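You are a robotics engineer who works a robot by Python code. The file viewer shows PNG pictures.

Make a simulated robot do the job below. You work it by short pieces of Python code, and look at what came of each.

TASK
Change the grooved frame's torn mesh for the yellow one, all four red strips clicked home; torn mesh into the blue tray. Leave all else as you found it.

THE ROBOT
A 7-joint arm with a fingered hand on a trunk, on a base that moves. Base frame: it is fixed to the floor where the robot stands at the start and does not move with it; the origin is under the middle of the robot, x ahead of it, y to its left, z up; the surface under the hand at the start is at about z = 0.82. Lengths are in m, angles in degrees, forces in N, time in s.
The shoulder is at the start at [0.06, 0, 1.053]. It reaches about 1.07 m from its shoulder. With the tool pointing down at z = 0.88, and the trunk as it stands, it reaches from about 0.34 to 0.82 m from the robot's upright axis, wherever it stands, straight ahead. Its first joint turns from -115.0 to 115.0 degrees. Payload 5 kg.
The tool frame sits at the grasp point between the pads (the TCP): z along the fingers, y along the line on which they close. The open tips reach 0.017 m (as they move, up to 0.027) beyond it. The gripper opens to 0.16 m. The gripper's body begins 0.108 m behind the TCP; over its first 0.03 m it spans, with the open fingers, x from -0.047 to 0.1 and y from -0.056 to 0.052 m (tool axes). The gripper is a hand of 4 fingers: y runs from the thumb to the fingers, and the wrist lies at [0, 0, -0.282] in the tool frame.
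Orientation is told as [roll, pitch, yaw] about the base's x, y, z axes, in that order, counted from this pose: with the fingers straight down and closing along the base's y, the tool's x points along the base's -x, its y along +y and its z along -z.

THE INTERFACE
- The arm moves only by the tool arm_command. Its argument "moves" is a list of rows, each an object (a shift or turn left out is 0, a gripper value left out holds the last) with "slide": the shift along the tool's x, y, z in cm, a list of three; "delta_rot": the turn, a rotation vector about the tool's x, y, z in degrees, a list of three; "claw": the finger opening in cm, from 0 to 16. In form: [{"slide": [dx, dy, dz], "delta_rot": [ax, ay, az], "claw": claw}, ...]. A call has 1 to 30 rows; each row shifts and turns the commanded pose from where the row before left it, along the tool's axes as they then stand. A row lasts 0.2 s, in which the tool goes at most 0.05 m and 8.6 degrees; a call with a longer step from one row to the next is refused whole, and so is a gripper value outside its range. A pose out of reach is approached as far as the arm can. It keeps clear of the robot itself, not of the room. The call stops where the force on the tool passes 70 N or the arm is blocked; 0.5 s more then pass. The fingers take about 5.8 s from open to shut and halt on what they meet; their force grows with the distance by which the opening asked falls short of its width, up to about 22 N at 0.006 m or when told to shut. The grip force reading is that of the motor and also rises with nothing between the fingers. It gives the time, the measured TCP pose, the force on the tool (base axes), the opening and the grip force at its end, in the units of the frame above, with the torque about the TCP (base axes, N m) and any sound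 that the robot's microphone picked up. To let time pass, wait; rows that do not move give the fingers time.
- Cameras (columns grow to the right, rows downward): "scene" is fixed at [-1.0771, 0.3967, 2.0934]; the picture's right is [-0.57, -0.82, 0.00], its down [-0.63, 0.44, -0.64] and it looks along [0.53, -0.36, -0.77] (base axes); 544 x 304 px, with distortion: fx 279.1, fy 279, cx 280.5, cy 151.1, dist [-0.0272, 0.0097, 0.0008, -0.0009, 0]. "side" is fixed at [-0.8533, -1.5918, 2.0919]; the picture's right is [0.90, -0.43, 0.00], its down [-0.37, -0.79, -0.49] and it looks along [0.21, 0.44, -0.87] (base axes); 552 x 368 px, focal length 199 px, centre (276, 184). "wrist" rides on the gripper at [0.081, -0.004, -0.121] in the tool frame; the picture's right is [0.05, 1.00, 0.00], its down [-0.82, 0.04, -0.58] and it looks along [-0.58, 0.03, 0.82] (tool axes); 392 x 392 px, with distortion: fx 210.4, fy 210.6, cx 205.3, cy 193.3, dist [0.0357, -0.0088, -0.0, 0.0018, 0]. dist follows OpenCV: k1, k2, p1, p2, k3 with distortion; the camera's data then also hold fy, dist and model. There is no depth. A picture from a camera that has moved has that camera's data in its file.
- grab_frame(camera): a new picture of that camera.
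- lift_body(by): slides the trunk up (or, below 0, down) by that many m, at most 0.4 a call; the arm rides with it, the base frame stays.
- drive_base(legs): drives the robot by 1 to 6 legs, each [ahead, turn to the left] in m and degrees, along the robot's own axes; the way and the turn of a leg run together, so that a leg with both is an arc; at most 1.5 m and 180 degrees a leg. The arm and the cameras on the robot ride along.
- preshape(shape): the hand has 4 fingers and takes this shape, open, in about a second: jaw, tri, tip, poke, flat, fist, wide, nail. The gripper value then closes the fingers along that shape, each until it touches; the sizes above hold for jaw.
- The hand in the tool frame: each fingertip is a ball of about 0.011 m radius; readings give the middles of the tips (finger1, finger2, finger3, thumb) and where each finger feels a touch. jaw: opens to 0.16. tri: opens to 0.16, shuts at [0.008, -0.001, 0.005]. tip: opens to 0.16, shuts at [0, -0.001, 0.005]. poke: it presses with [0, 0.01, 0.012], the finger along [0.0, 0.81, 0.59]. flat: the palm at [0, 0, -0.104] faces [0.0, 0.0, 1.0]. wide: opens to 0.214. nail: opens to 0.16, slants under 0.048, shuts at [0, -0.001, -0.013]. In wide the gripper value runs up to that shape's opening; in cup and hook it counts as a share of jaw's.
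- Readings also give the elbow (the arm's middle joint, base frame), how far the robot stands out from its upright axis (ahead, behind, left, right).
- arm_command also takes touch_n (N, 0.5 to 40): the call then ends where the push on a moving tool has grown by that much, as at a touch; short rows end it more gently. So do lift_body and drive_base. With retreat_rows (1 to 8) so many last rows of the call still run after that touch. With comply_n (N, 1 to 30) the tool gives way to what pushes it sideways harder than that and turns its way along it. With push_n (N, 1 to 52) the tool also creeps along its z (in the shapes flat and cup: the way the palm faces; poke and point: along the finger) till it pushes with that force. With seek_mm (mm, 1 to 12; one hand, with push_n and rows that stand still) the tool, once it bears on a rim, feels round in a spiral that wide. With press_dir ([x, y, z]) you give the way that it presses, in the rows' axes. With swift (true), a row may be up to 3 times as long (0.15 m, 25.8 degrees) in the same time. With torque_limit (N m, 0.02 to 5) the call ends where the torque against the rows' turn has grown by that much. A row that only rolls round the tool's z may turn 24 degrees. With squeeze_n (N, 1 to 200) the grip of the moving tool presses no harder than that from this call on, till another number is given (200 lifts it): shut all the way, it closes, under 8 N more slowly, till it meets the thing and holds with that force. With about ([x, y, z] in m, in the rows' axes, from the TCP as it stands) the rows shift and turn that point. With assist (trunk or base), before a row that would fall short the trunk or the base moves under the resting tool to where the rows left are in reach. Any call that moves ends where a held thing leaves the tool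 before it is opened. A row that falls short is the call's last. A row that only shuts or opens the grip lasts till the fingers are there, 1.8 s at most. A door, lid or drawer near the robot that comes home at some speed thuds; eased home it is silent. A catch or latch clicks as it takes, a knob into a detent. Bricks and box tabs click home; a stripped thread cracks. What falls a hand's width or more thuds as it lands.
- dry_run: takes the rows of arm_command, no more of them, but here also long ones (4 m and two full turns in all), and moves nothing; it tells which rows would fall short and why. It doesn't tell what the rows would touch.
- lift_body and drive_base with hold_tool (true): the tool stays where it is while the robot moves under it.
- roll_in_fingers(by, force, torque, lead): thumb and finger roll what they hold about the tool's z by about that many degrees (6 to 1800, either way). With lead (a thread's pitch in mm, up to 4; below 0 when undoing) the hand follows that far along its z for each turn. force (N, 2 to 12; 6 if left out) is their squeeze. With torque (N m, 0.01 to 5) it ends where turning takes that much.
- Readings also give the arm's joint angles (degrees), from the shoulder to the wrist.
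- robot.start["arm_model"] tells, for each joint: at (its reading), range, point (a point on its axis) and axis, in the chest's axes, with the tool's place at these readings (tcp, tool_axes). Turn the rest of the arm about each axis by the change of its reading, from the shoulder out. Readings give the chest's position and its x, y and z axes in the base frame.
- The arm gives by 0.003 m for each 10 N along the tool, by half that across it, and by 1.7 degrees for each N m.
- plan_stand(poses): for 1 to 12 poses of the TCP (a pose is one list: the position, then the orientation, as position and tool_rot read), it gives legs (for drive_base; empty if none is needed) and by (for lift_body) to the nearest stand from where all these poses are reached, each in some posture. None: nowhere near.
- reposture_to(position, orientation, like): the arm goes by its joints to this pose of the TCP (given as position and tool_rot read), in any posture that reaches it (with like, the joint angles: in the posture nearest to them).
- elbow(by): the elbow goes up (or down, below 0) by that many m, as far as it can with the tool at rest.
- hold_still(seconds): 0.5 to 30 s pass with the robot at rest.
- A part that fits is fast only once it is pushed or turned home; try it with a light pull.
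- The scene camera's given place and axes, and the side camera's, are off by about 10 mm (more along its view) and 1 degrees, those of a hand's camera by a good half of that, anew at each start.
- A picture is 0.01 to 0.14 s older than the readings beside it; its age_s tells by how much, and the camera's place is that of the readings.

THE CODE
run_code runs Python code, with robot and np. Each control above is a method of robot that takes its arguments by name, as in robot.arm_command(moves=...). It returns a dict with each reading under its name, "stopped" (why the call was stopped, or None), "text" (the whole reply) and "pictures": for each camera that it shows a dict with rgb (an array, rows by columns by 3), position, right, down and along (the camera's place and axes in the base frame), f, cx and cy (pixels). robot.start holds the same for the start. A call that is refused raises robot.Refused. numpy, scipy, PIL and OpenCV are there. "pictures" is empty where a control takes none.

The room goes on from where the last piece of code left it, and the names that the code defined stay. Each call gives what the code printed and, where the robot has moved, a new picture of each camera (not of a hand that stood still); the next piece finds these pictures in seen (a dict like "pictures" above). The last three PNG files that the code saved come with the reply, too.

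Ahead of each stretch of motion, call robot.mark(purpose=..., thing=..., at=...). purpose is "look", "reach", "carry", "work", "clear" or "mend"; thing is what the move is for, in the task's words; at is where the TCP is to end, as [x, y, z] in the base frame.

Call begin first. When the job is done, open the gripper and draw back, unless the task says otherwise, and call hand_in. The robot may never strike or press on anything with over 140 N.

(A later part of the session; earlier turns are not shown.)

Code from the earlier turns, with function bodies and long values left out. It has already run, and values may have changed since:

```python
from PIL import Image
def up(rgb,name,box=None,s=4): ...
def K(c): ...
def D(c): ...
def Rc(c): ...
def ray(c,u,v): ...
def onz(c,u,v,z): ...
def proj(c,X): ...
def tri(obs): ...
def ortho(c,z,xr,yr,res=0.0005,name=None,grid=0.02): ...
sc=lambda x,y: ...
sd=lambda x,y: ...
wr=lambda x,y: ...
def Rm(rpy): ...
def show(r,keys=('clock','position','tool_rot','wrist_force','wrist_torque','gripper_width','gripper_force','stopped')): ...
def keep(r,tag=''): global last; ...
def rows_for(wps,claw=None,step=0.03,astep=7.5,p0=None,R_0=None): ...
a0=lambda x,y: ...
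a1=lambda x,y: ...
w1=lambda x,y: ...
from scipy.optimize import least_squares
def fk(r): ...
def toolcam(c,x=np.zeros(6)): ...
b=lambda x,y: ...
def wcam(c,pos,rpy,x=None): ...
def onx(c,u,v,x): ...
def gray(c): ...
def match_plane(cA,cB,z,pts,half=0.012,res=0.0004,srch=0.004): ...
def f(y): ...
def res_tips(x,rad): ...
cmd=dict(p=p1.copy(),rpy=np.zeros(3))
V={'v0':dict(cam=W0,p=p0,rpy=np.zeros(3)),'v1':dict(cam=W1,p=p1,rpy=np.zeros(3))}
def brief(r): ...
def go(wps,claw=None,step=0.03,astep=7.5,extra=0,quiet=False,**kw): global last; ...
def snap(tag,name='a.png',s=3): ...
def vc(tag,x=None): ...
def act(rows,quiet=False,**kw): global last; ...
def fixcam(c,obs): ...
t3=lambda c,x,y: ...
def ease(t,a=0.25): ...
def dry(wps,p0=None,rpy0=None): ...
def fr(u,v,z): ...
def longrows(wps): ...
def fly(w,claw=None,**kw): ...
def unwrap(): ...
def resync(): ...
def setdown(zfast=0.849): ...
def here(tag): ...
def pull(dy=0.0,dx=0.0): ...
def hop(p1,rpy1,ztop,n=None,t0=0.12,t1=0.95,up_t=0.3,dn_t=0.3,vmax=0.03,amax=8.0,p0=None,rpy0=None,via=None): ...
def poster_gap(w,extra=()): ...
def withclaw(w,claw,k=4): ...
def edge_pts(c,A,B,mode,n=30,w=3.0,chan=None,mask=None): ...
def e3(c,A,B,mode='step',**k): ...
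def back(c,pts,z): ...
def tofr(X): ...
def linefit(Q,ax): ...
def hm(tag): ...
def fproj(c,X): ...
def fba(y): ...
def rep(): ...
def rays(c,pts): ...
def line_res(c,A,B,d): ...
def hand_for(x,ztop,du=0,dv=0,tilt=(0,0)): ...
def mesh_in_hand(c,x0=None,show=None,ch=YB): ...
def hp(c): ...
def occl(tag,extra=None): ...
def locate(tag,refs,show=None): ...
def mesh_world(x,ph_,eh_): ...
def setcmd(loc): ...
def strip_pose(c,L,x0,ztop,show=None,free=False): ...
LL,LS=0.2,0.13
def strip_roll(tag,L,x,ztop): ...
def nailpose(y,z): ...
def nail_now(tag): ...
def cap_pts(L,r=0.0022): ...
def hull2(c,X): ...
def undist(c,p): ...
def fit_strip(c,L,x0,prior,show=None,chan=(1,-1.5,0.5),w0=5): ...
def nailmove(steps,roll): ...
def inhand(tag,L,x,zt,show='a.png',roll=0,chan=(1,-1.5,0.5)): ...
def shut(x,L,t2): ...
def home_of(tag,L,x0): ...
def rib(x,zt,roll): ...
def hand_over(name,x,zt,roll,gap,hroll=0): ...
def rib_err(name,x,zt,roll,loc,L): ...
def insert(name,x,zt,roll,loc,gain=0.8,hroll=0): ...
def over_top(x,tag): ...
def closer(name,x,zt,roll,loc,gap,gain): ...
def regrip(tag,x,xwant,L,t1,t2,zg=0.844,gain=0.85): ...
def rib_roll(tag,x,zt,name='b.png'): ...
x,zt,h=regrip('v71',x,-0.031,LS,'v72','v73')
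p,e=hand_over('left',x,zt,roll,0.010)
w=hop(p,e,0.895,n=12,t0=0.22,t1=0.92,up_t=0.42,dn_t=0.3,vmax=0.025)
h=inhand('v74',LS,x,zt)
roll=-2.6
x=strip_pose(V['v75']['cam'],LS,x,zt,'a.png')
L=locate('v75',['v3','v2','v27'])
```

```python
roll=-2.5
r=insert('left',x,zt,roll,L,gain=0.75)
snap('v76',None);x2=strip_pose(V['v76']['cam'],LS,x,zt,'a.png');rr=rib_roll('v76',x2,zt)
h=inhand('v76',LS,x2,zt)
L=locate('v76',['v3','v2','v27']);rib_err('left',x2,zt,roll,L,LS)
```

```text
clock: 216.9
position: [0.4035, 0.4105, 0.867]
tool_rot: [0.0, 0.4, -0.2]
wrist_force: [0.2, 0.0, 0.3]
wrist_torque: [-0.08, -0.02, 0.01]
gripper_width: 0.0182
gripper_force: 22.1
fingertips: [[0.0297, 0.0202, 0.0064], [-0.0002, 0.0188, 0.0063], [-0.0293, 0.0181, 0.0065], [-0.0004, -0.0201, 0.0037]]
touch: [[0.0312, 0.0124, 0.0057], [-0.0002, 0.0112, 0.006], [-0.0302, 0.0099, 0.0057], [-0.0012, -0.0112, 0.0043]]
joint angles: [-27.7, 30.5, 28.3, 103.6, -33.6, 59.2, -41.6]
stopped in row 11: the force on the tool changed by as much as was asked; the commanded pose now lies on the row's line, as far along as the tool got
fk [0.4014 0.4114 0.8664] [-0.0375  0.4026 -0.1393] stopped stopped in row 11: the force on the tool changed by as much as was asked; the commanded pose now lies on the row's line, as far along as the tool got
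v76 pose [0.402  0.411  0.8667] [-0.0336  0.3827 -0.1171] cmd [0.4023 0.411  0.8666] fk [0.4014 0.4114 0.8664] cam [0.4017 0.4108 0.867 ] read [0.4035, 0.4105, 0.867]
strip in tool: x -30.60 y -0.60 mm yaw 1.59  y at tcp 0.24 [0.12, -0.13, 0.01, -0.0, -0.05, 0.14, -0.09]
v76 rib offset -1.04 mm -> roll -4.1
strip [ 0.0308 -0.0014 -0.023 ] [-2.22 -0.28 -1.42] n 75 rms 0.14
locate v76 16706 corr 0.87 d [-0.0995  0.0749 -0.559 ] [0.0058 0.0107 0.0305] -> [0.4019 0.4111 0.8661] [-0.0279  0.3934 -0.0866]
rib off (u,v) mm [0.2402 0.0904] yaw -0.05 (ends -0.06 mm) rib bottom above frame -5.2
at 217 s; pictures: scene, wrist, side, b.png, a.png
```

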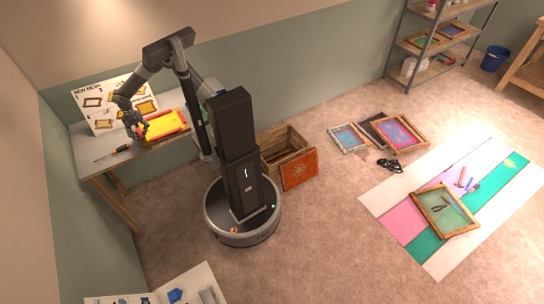

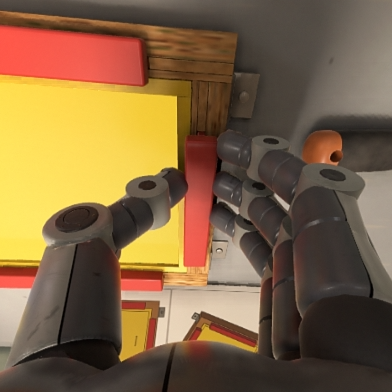

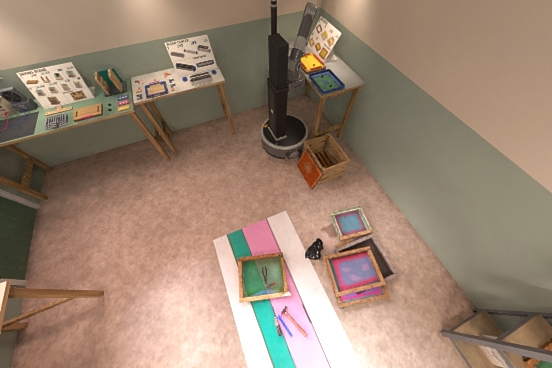

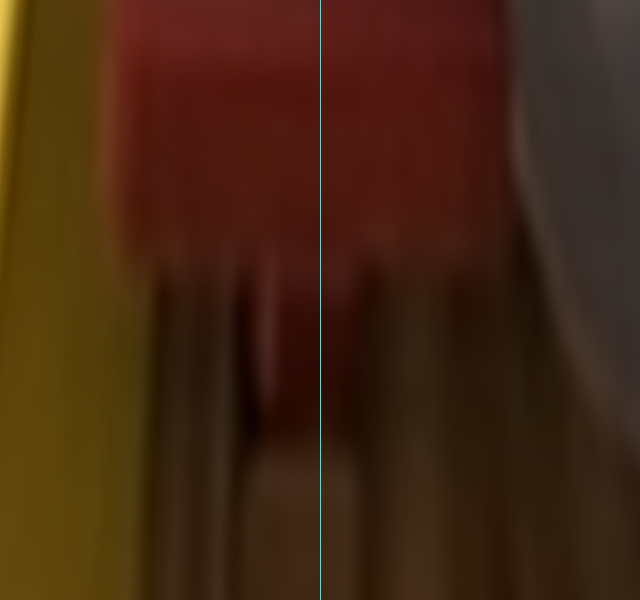

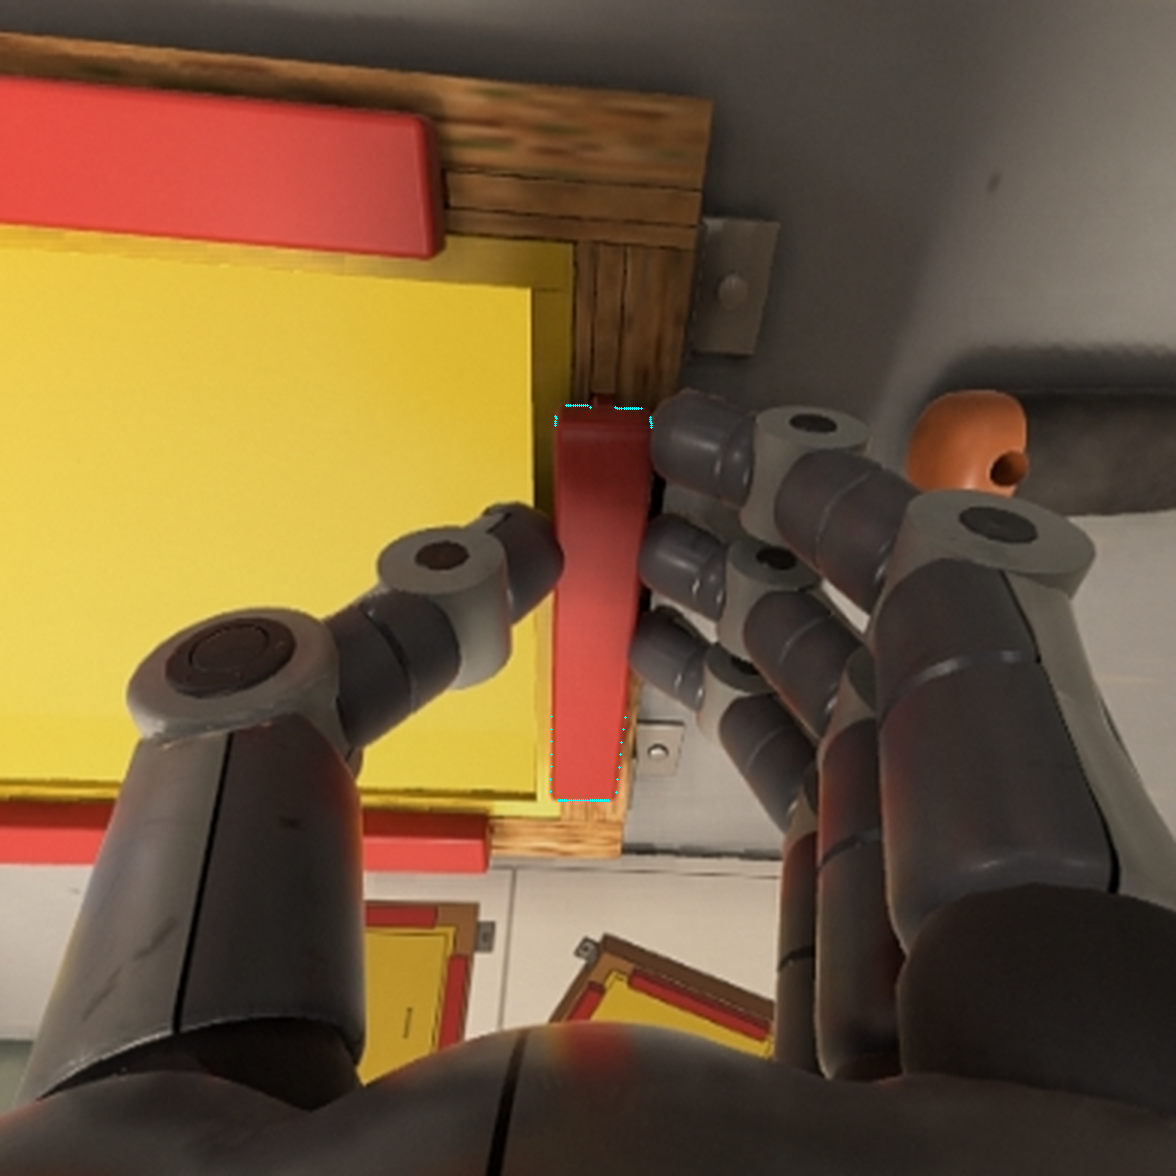

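```python
c=vc('v71')
def bp(c,uv,z):
    s=least_squares(lambda q:fproj(c,np.array([[q[0],q[1],z]]))[0]-np.array(uv),[0.43,0.37]);return s.x
for uv in [(52,338),(98,445)]:
    print([bp(c,(np.array(uv)+0.5)/3-0.5,z) for z in (0.844,0.846,0.848)])
print(bp(c,(np.array((27,488))+0.5)/3-0.5,0.872))
print(L)
```

```text
[array([0.4191, 0.3611]), array([0.4186, 0.3628]), array([0.418 , 0.3645])]
[array([0.4455, 0.3595]), array([0.4446, 0.3612]), array([0.4437, 0.3628])]
[0.4436 0.3634]
(array([0.4019, 0.4111, 0.8661]), array([-0.0279,  0.3934, -0.0866]))
at 217 s; pictures: none, as the robot has not moved
```

```python
robot.mark(purpose='work',thing='left short red strip (press home)',at=[0.402,0.386,0.879])
setcmd(L)
over_top(np.array([-0.0005,-0.0008,0]),'v77')
```

```text
clock: 220.1
position: [0.4035, 0.3865, 0.8835]
tool_rot: [0.0, 0.4, -0.3]
wrist_force: [0.7, 0.6, 0.1]
wrist_torque: [-0.01, -0.01, 0.03]
gripper_width: 0.0302
gripper_force: 0.0
fingertips: [[0.0306, 0.026, 0.0072], [-0.0002, 0.0249, 0.0063], [-0.0293, 0.0249, 0.0066], [0.0, -0.0275, 0.0041]]
joint angles: [-24.5, 26.6, 29.1, 106.8, -31.8, 59.5, -44.7]
fk [0.4018 0.3857 0.8831] [ 0.0328  0.4179 -0.0935] stopped None
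v77 pose [0.4025 0.3856 0.8833] [ 0.0173  0.4034 -0.1674] cmd [0.4024 0.386  0.8841] fk [0.4018 0.3857 0.8831] cam [0.4029 0.3845 0.8836] read [0.4035, 0.3865, 0.8835]
at 220 s; pictures: scene, wrist, side, a.png
```

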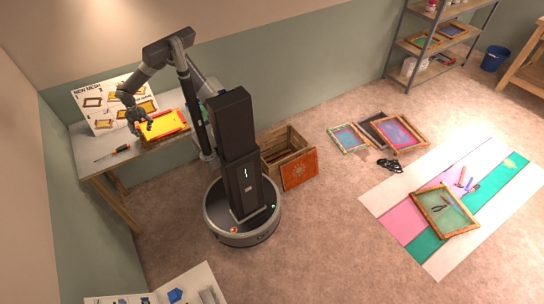

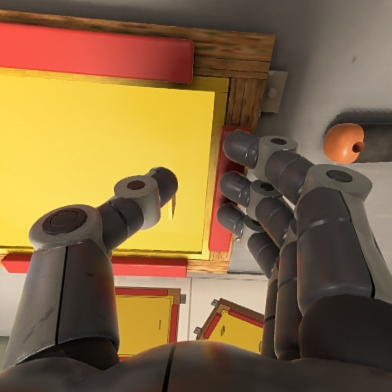

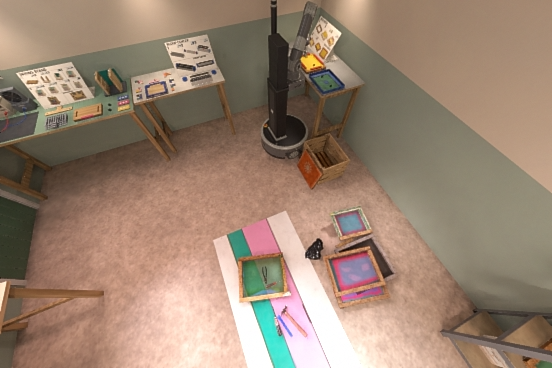

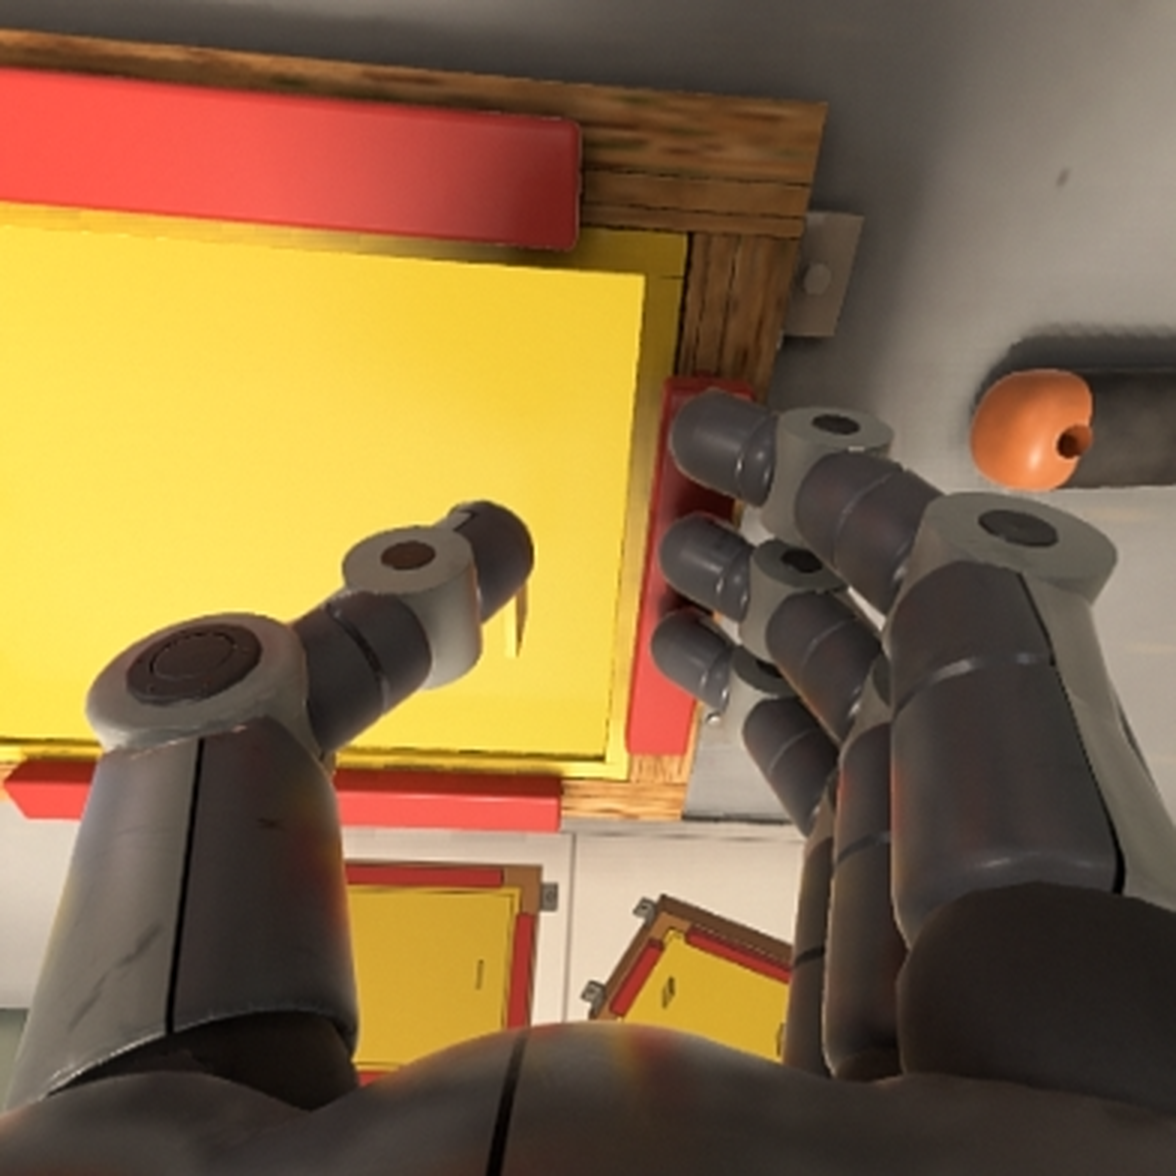

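```python
r=act([dict(slide=[0,0,0.15]) for _ in range(12)],touch_n=20)
print(r['text'])
snap('v78')
```

```text
clock: 222.9
position: [0.4056, 0.3856, 0.8789]
tool_rot: [1.0, 0.2, -0.1]
wrist_force: [1.9, 0.1, 5.9]
wrist_torque: [0.14, 0.01, -0.03]
gripper_width: 0.0303
gripper_force: 0.0
fingertips: [[0.0306, 0.026, 0.0072], [-0.0006, 0.0256, 0.007], [-0.0302, 0.0265, 0.0071], [0.0, -0.0275, 0.0041]]
touch: [[0.0273, 0.0247, 0.0191], [-0.0029, 0.0247, 0.0192], [-0.034, 0.0251, 0.019], -]
joint angles: [-24.0, 26.8, 29.3, 107.3, -31.2, 57.7, -44.5]
heard: snap
stopped in row 12: the force on the tool changed by as much as was asked; the commanded pose now lies on the row's line, as far along as the tool got
fk [0.4035 0.387  0.8791] [ 1.0058  0.2398 -0.0093] stopped stopped in row 12: the force on the tool changed by as much as was asked; the commanded pose now lies on the row's line, as far along as the tool got
clock: 222.9
position: [0.4056, 0.3856, 0.8789]
tool_rot: [1.0, 0.2, -0.1]
wrist_force: [1.9, 0.1, 5.9]
wrist_torque: [0.14, 0.01, -0.03]
gripper_width: 0.0303
gripper_force: 0.0
shape: jaw
fingertips: [[0.0306, 0.026, 0.0072], [-0.0006, 0.0256, 0.007], [-0.0302, 0.0265, 0.0071], [0.0, -0.0275, 0.0041]]
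touch: [[0.0273, 0.0247, 0.0191], [-0.0029, 0.0247, 0.0192], [-0.034, 0.0251, 0.019], -]
joint angles: [-24.0, 26.8, 29.3, 107.3, -31.2, 57.7, -44.5]
elbow: [0.2419, 0.1023, 1.3813]
joints allow a turn about the tool's z of: [340.0, -140.0]
trunk travel left (down, up): [-0.663, 0.327]
robot x, y, heading: [0.0018, -0.001, 0.1]
stands out: [0.472, 0.302, 0.46, 0.345]
chest position: [-0.0005, -0.0, 1.0536]
chest axes: [[1.0, -0.0002, 0.0001], [0.0002, 1.0, 0.0001], [-0.0001, -0.0001, 1.0]]
heard: snap
stopped in row 12: the force on the tool changed by as much as was asked; the commanded pose now lies on the row's line, as far along as the tool got
v78 pose [0.4039 0.3866 0.8791] [ 0.9854  0.2486 -0.0623] cmd [0.4043 0.3864 0.879 ] fk [0.4035 0.387  0.8791] cam [0.4031 0.3868 0.8791] read [0.4056, 0.3856, 0.8789]
at 223 s; pictures: scene, wrist, side, a.png
```

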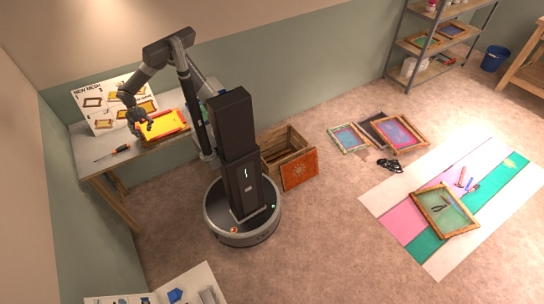

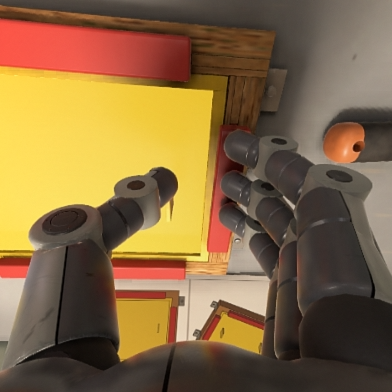

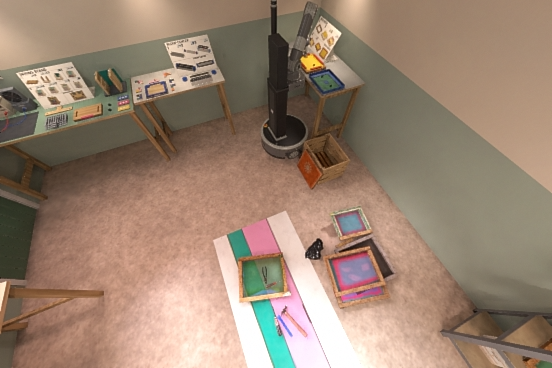

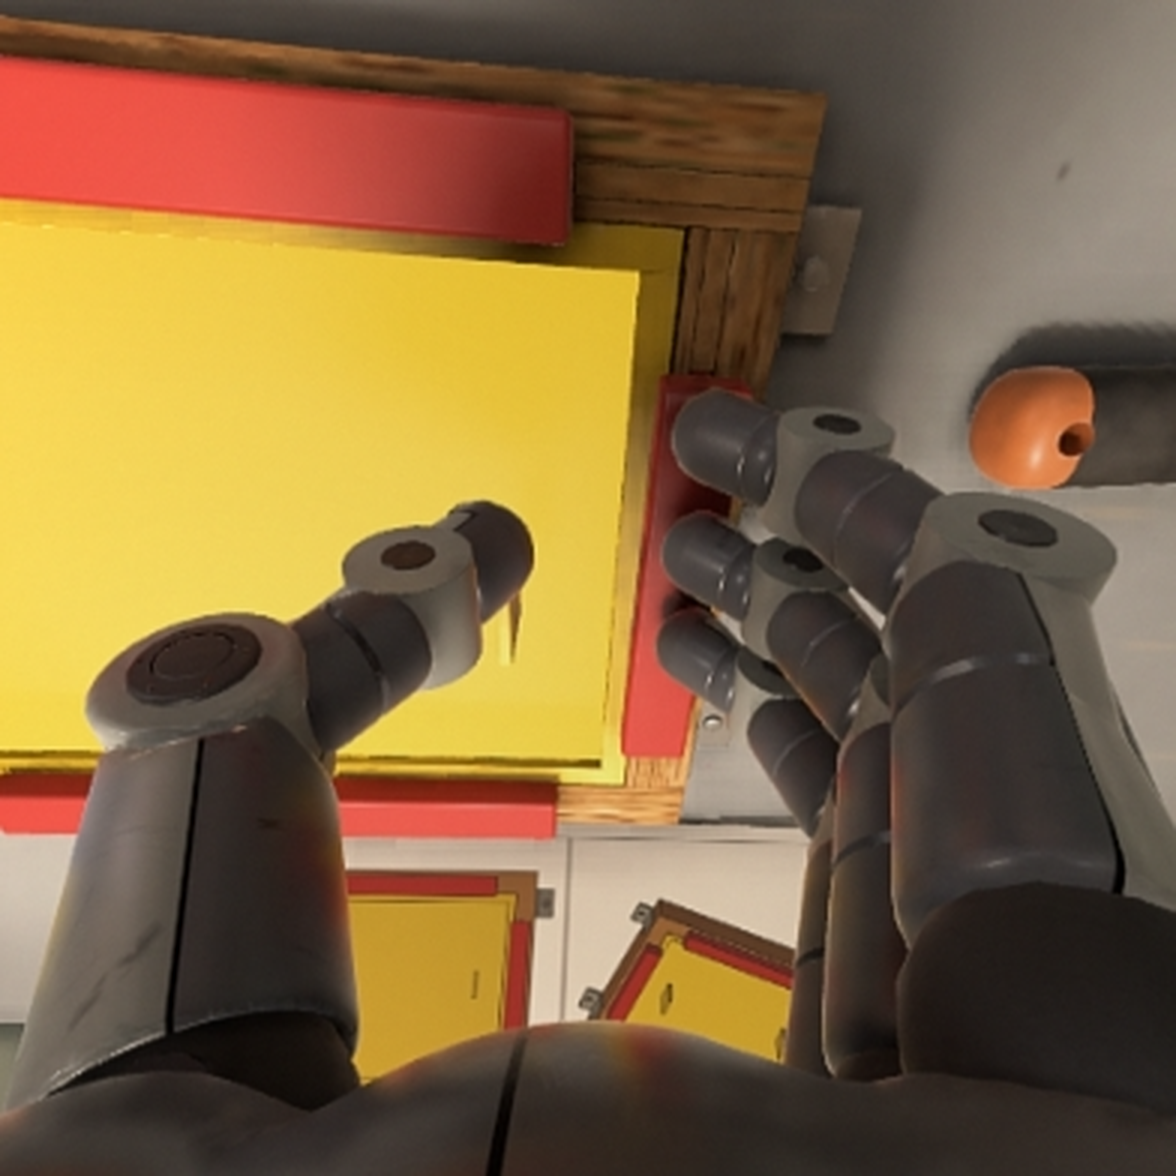

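```python
cmd['p']=np.array([0.4036,0.3866,0.8775]);cmd['rpy']=np.array([0.6,0.25,-0.06])
p0=cmd['p'].copy();p1=np.array([0.40,0.30,1.02]);N=13
w=[]
for i in range(1,N+1):
    t=i/N;sz=float(ease(np.array([t]))[0]);s=float(ease(np.array([(t-0.25)/0.75]))[0])
    w.append((np.r_[p0[:2]+(p1[:2]-p0[:2])*s,p0[2]+(p1[2]-p0[2])*sz],cmd['rpy']*(1-s)))
print(poster_gap(w));dry(w)
robot.mark(purpose='clear',thing='grooved frame',at=[0.40,0.30,1.02])
r=fly(withclaw(w,9.0,3))
print(r['text'])
snap('v79')
for cam,box,n in (('scene',(60,50,240,190),'b.png'),('side',(285,20,375,110),'c.png')):
    g=robot.grab_frame(camera=cam)['pictures'][cam]['rgb'];s0=robot.start['pictures'][cam]['rgb']
    a=[Image.fromarray(i).crop(box) for i in (s0,g)];k=720/a[0].size[0];a=[i.resize((720,int(i.size[1]*k)),Image.BICUBIC) for i in a]
    Image.fromarray(np.hstack([np.array(i) for i in a])).save(n)
```

```text
0.1387
13 every row is in reach
fingertips at the last pose, as now bent (base frame): [[0.369, 0.326, 1.013], [0.399, 0.326, 1.013], [0.429, 0.327, 1.013], [0.4, 0.272, 1.016]]
clock: 226.0
position: [0.3991, 0.2997, 1.0192]
tool_rot: [-0.4, -0.1, 0.0]
wrist_force: [0.6, -0.6, 0.5]
wrist_torque: [0.01, 0.0, 0.03]
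gripper_width: 0.0885
gripper_force: 0.1
fingertips: [[0.0304, 0.0541, 0.0054], [-0.0002, 0.0553, 0.0063], [-0.0309, 0.0542, 0.0059], [-0.0002, -0.0569, 0.0039]]
joint angles: [-13.7, 7.3, 30.2, 109.0, -26.0, 76.8, -66.1]
fk [0.3985 0.3001 1.0194] [-0.4408  0.0301  0.0434] stopped None
clock: 226.0
position: [0.3991, 0.2997, 1.0192]
tool_rot: [-0.4, -0.1, 0.0]
wrist_force: [0.6, -0.6, 0.5]
wrist_torque: [0.01, 0.0, 0.03]
gripper_width: 0.0885
gripper_force: 0.1
shape: jaw
fingertips: [[0.0304, 0.0541, 0.0054], [-0.0002, 0.0553, 0.0063], [-0.0309, 0.0542, 0.0059], [-0.0002, -0.0569, 0.0039]]
joint angles: [-13.7, 7.3, 30.2, 109.0, -26.0, 76.8, -66.1]
elbow: [0.1344, 0.0398, 1.4321]
joints allow a turn about the tool's z of: [240.0, -110.0]
trunk travel left (down, up): [-0.663, 0.327]
robot x, y, heading: [0.0018, -0.001, 0.1]
stands out: [0.46, 0.302, 0.389, 0.345]
chest position: [-0.0005, 0.0001, 1.0537]
chest axes: [[1.0, 0.0, 0.0], [0.0, 1.0, 0.0], [0.0, 0.0, 1.0]]
v79 pose [0.3992 0.2997 1.0197] [-0.4236 -0.0038  0.0124] cmd [0.4  0.3  1.02] fk [0.3985 0.3001 1.0194] cam [0.4006 0.299  1.0207] read [0.3991, 0.2997, 1.0192]
at 226 s; pictures: scene, wrist, side, a.png, b.png, c.png
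```

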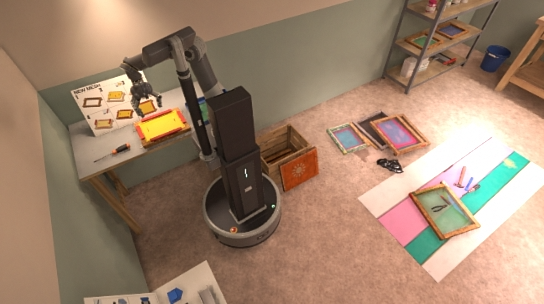

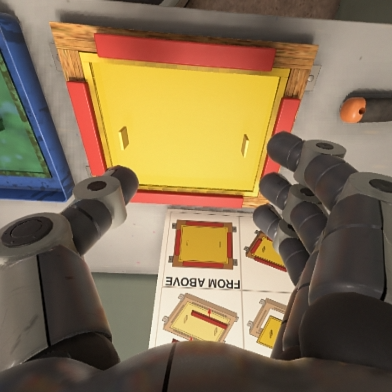

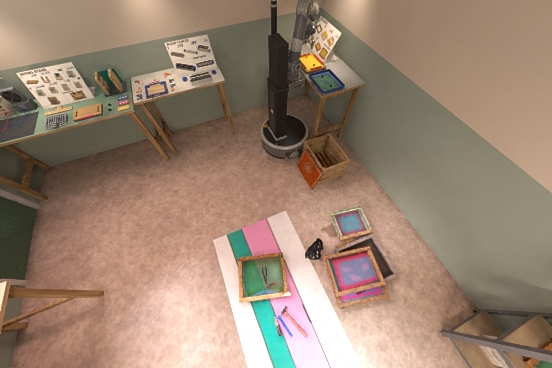

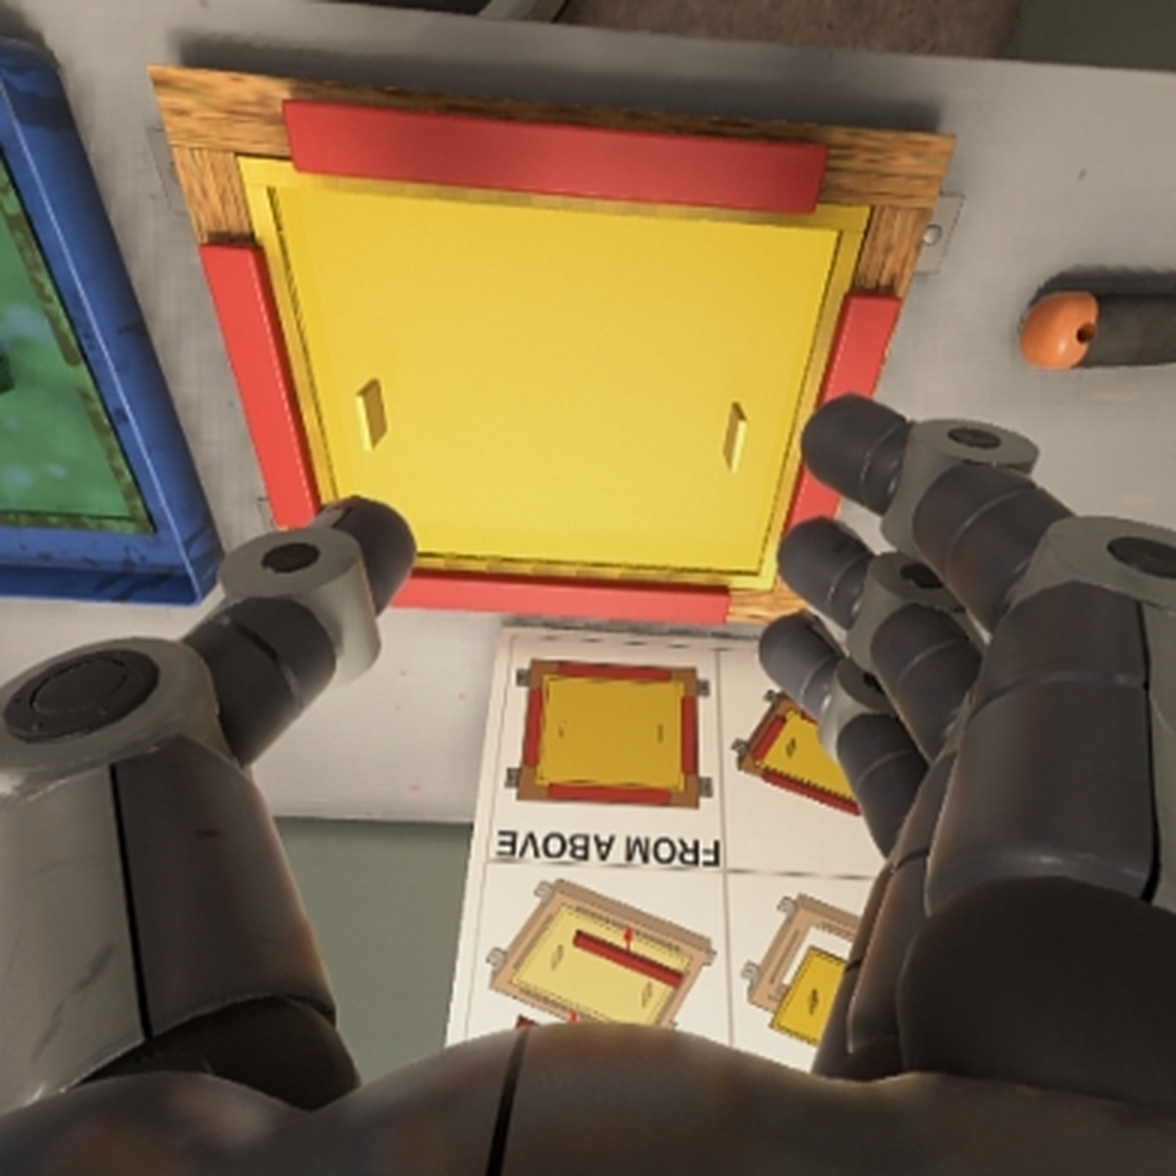

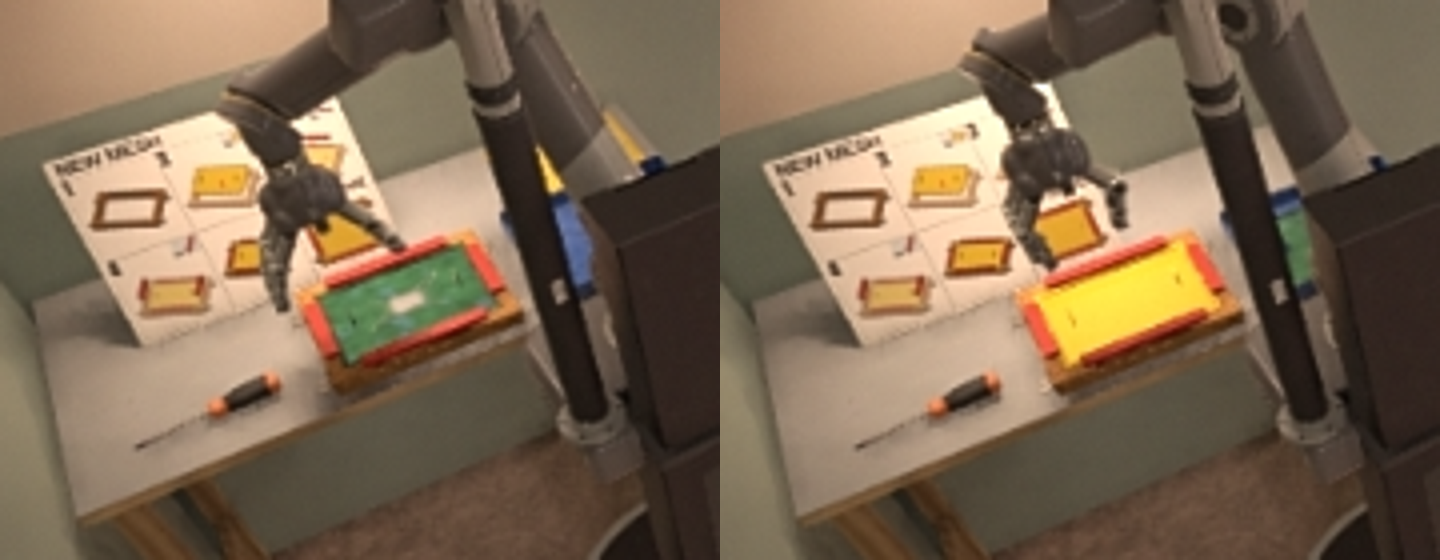

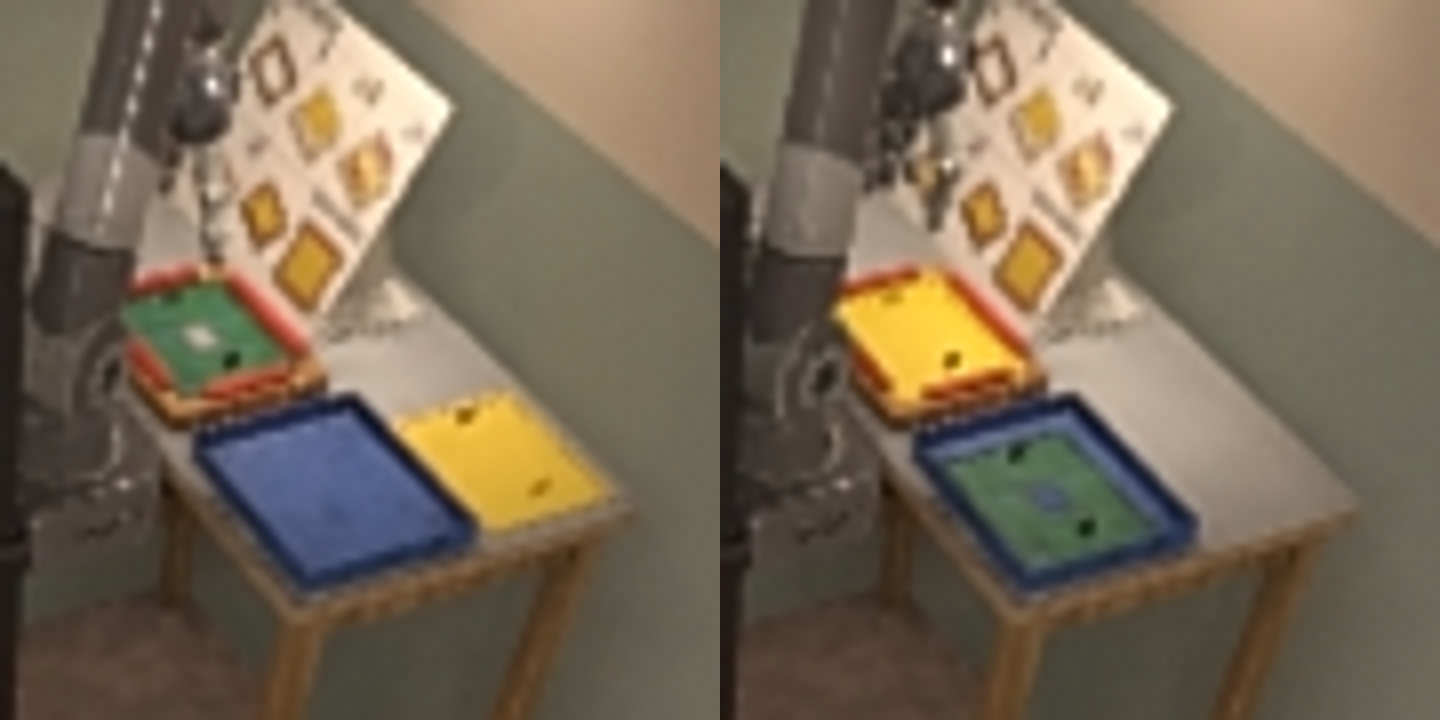

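Request:
hand_in()

```text
Handed in.
```

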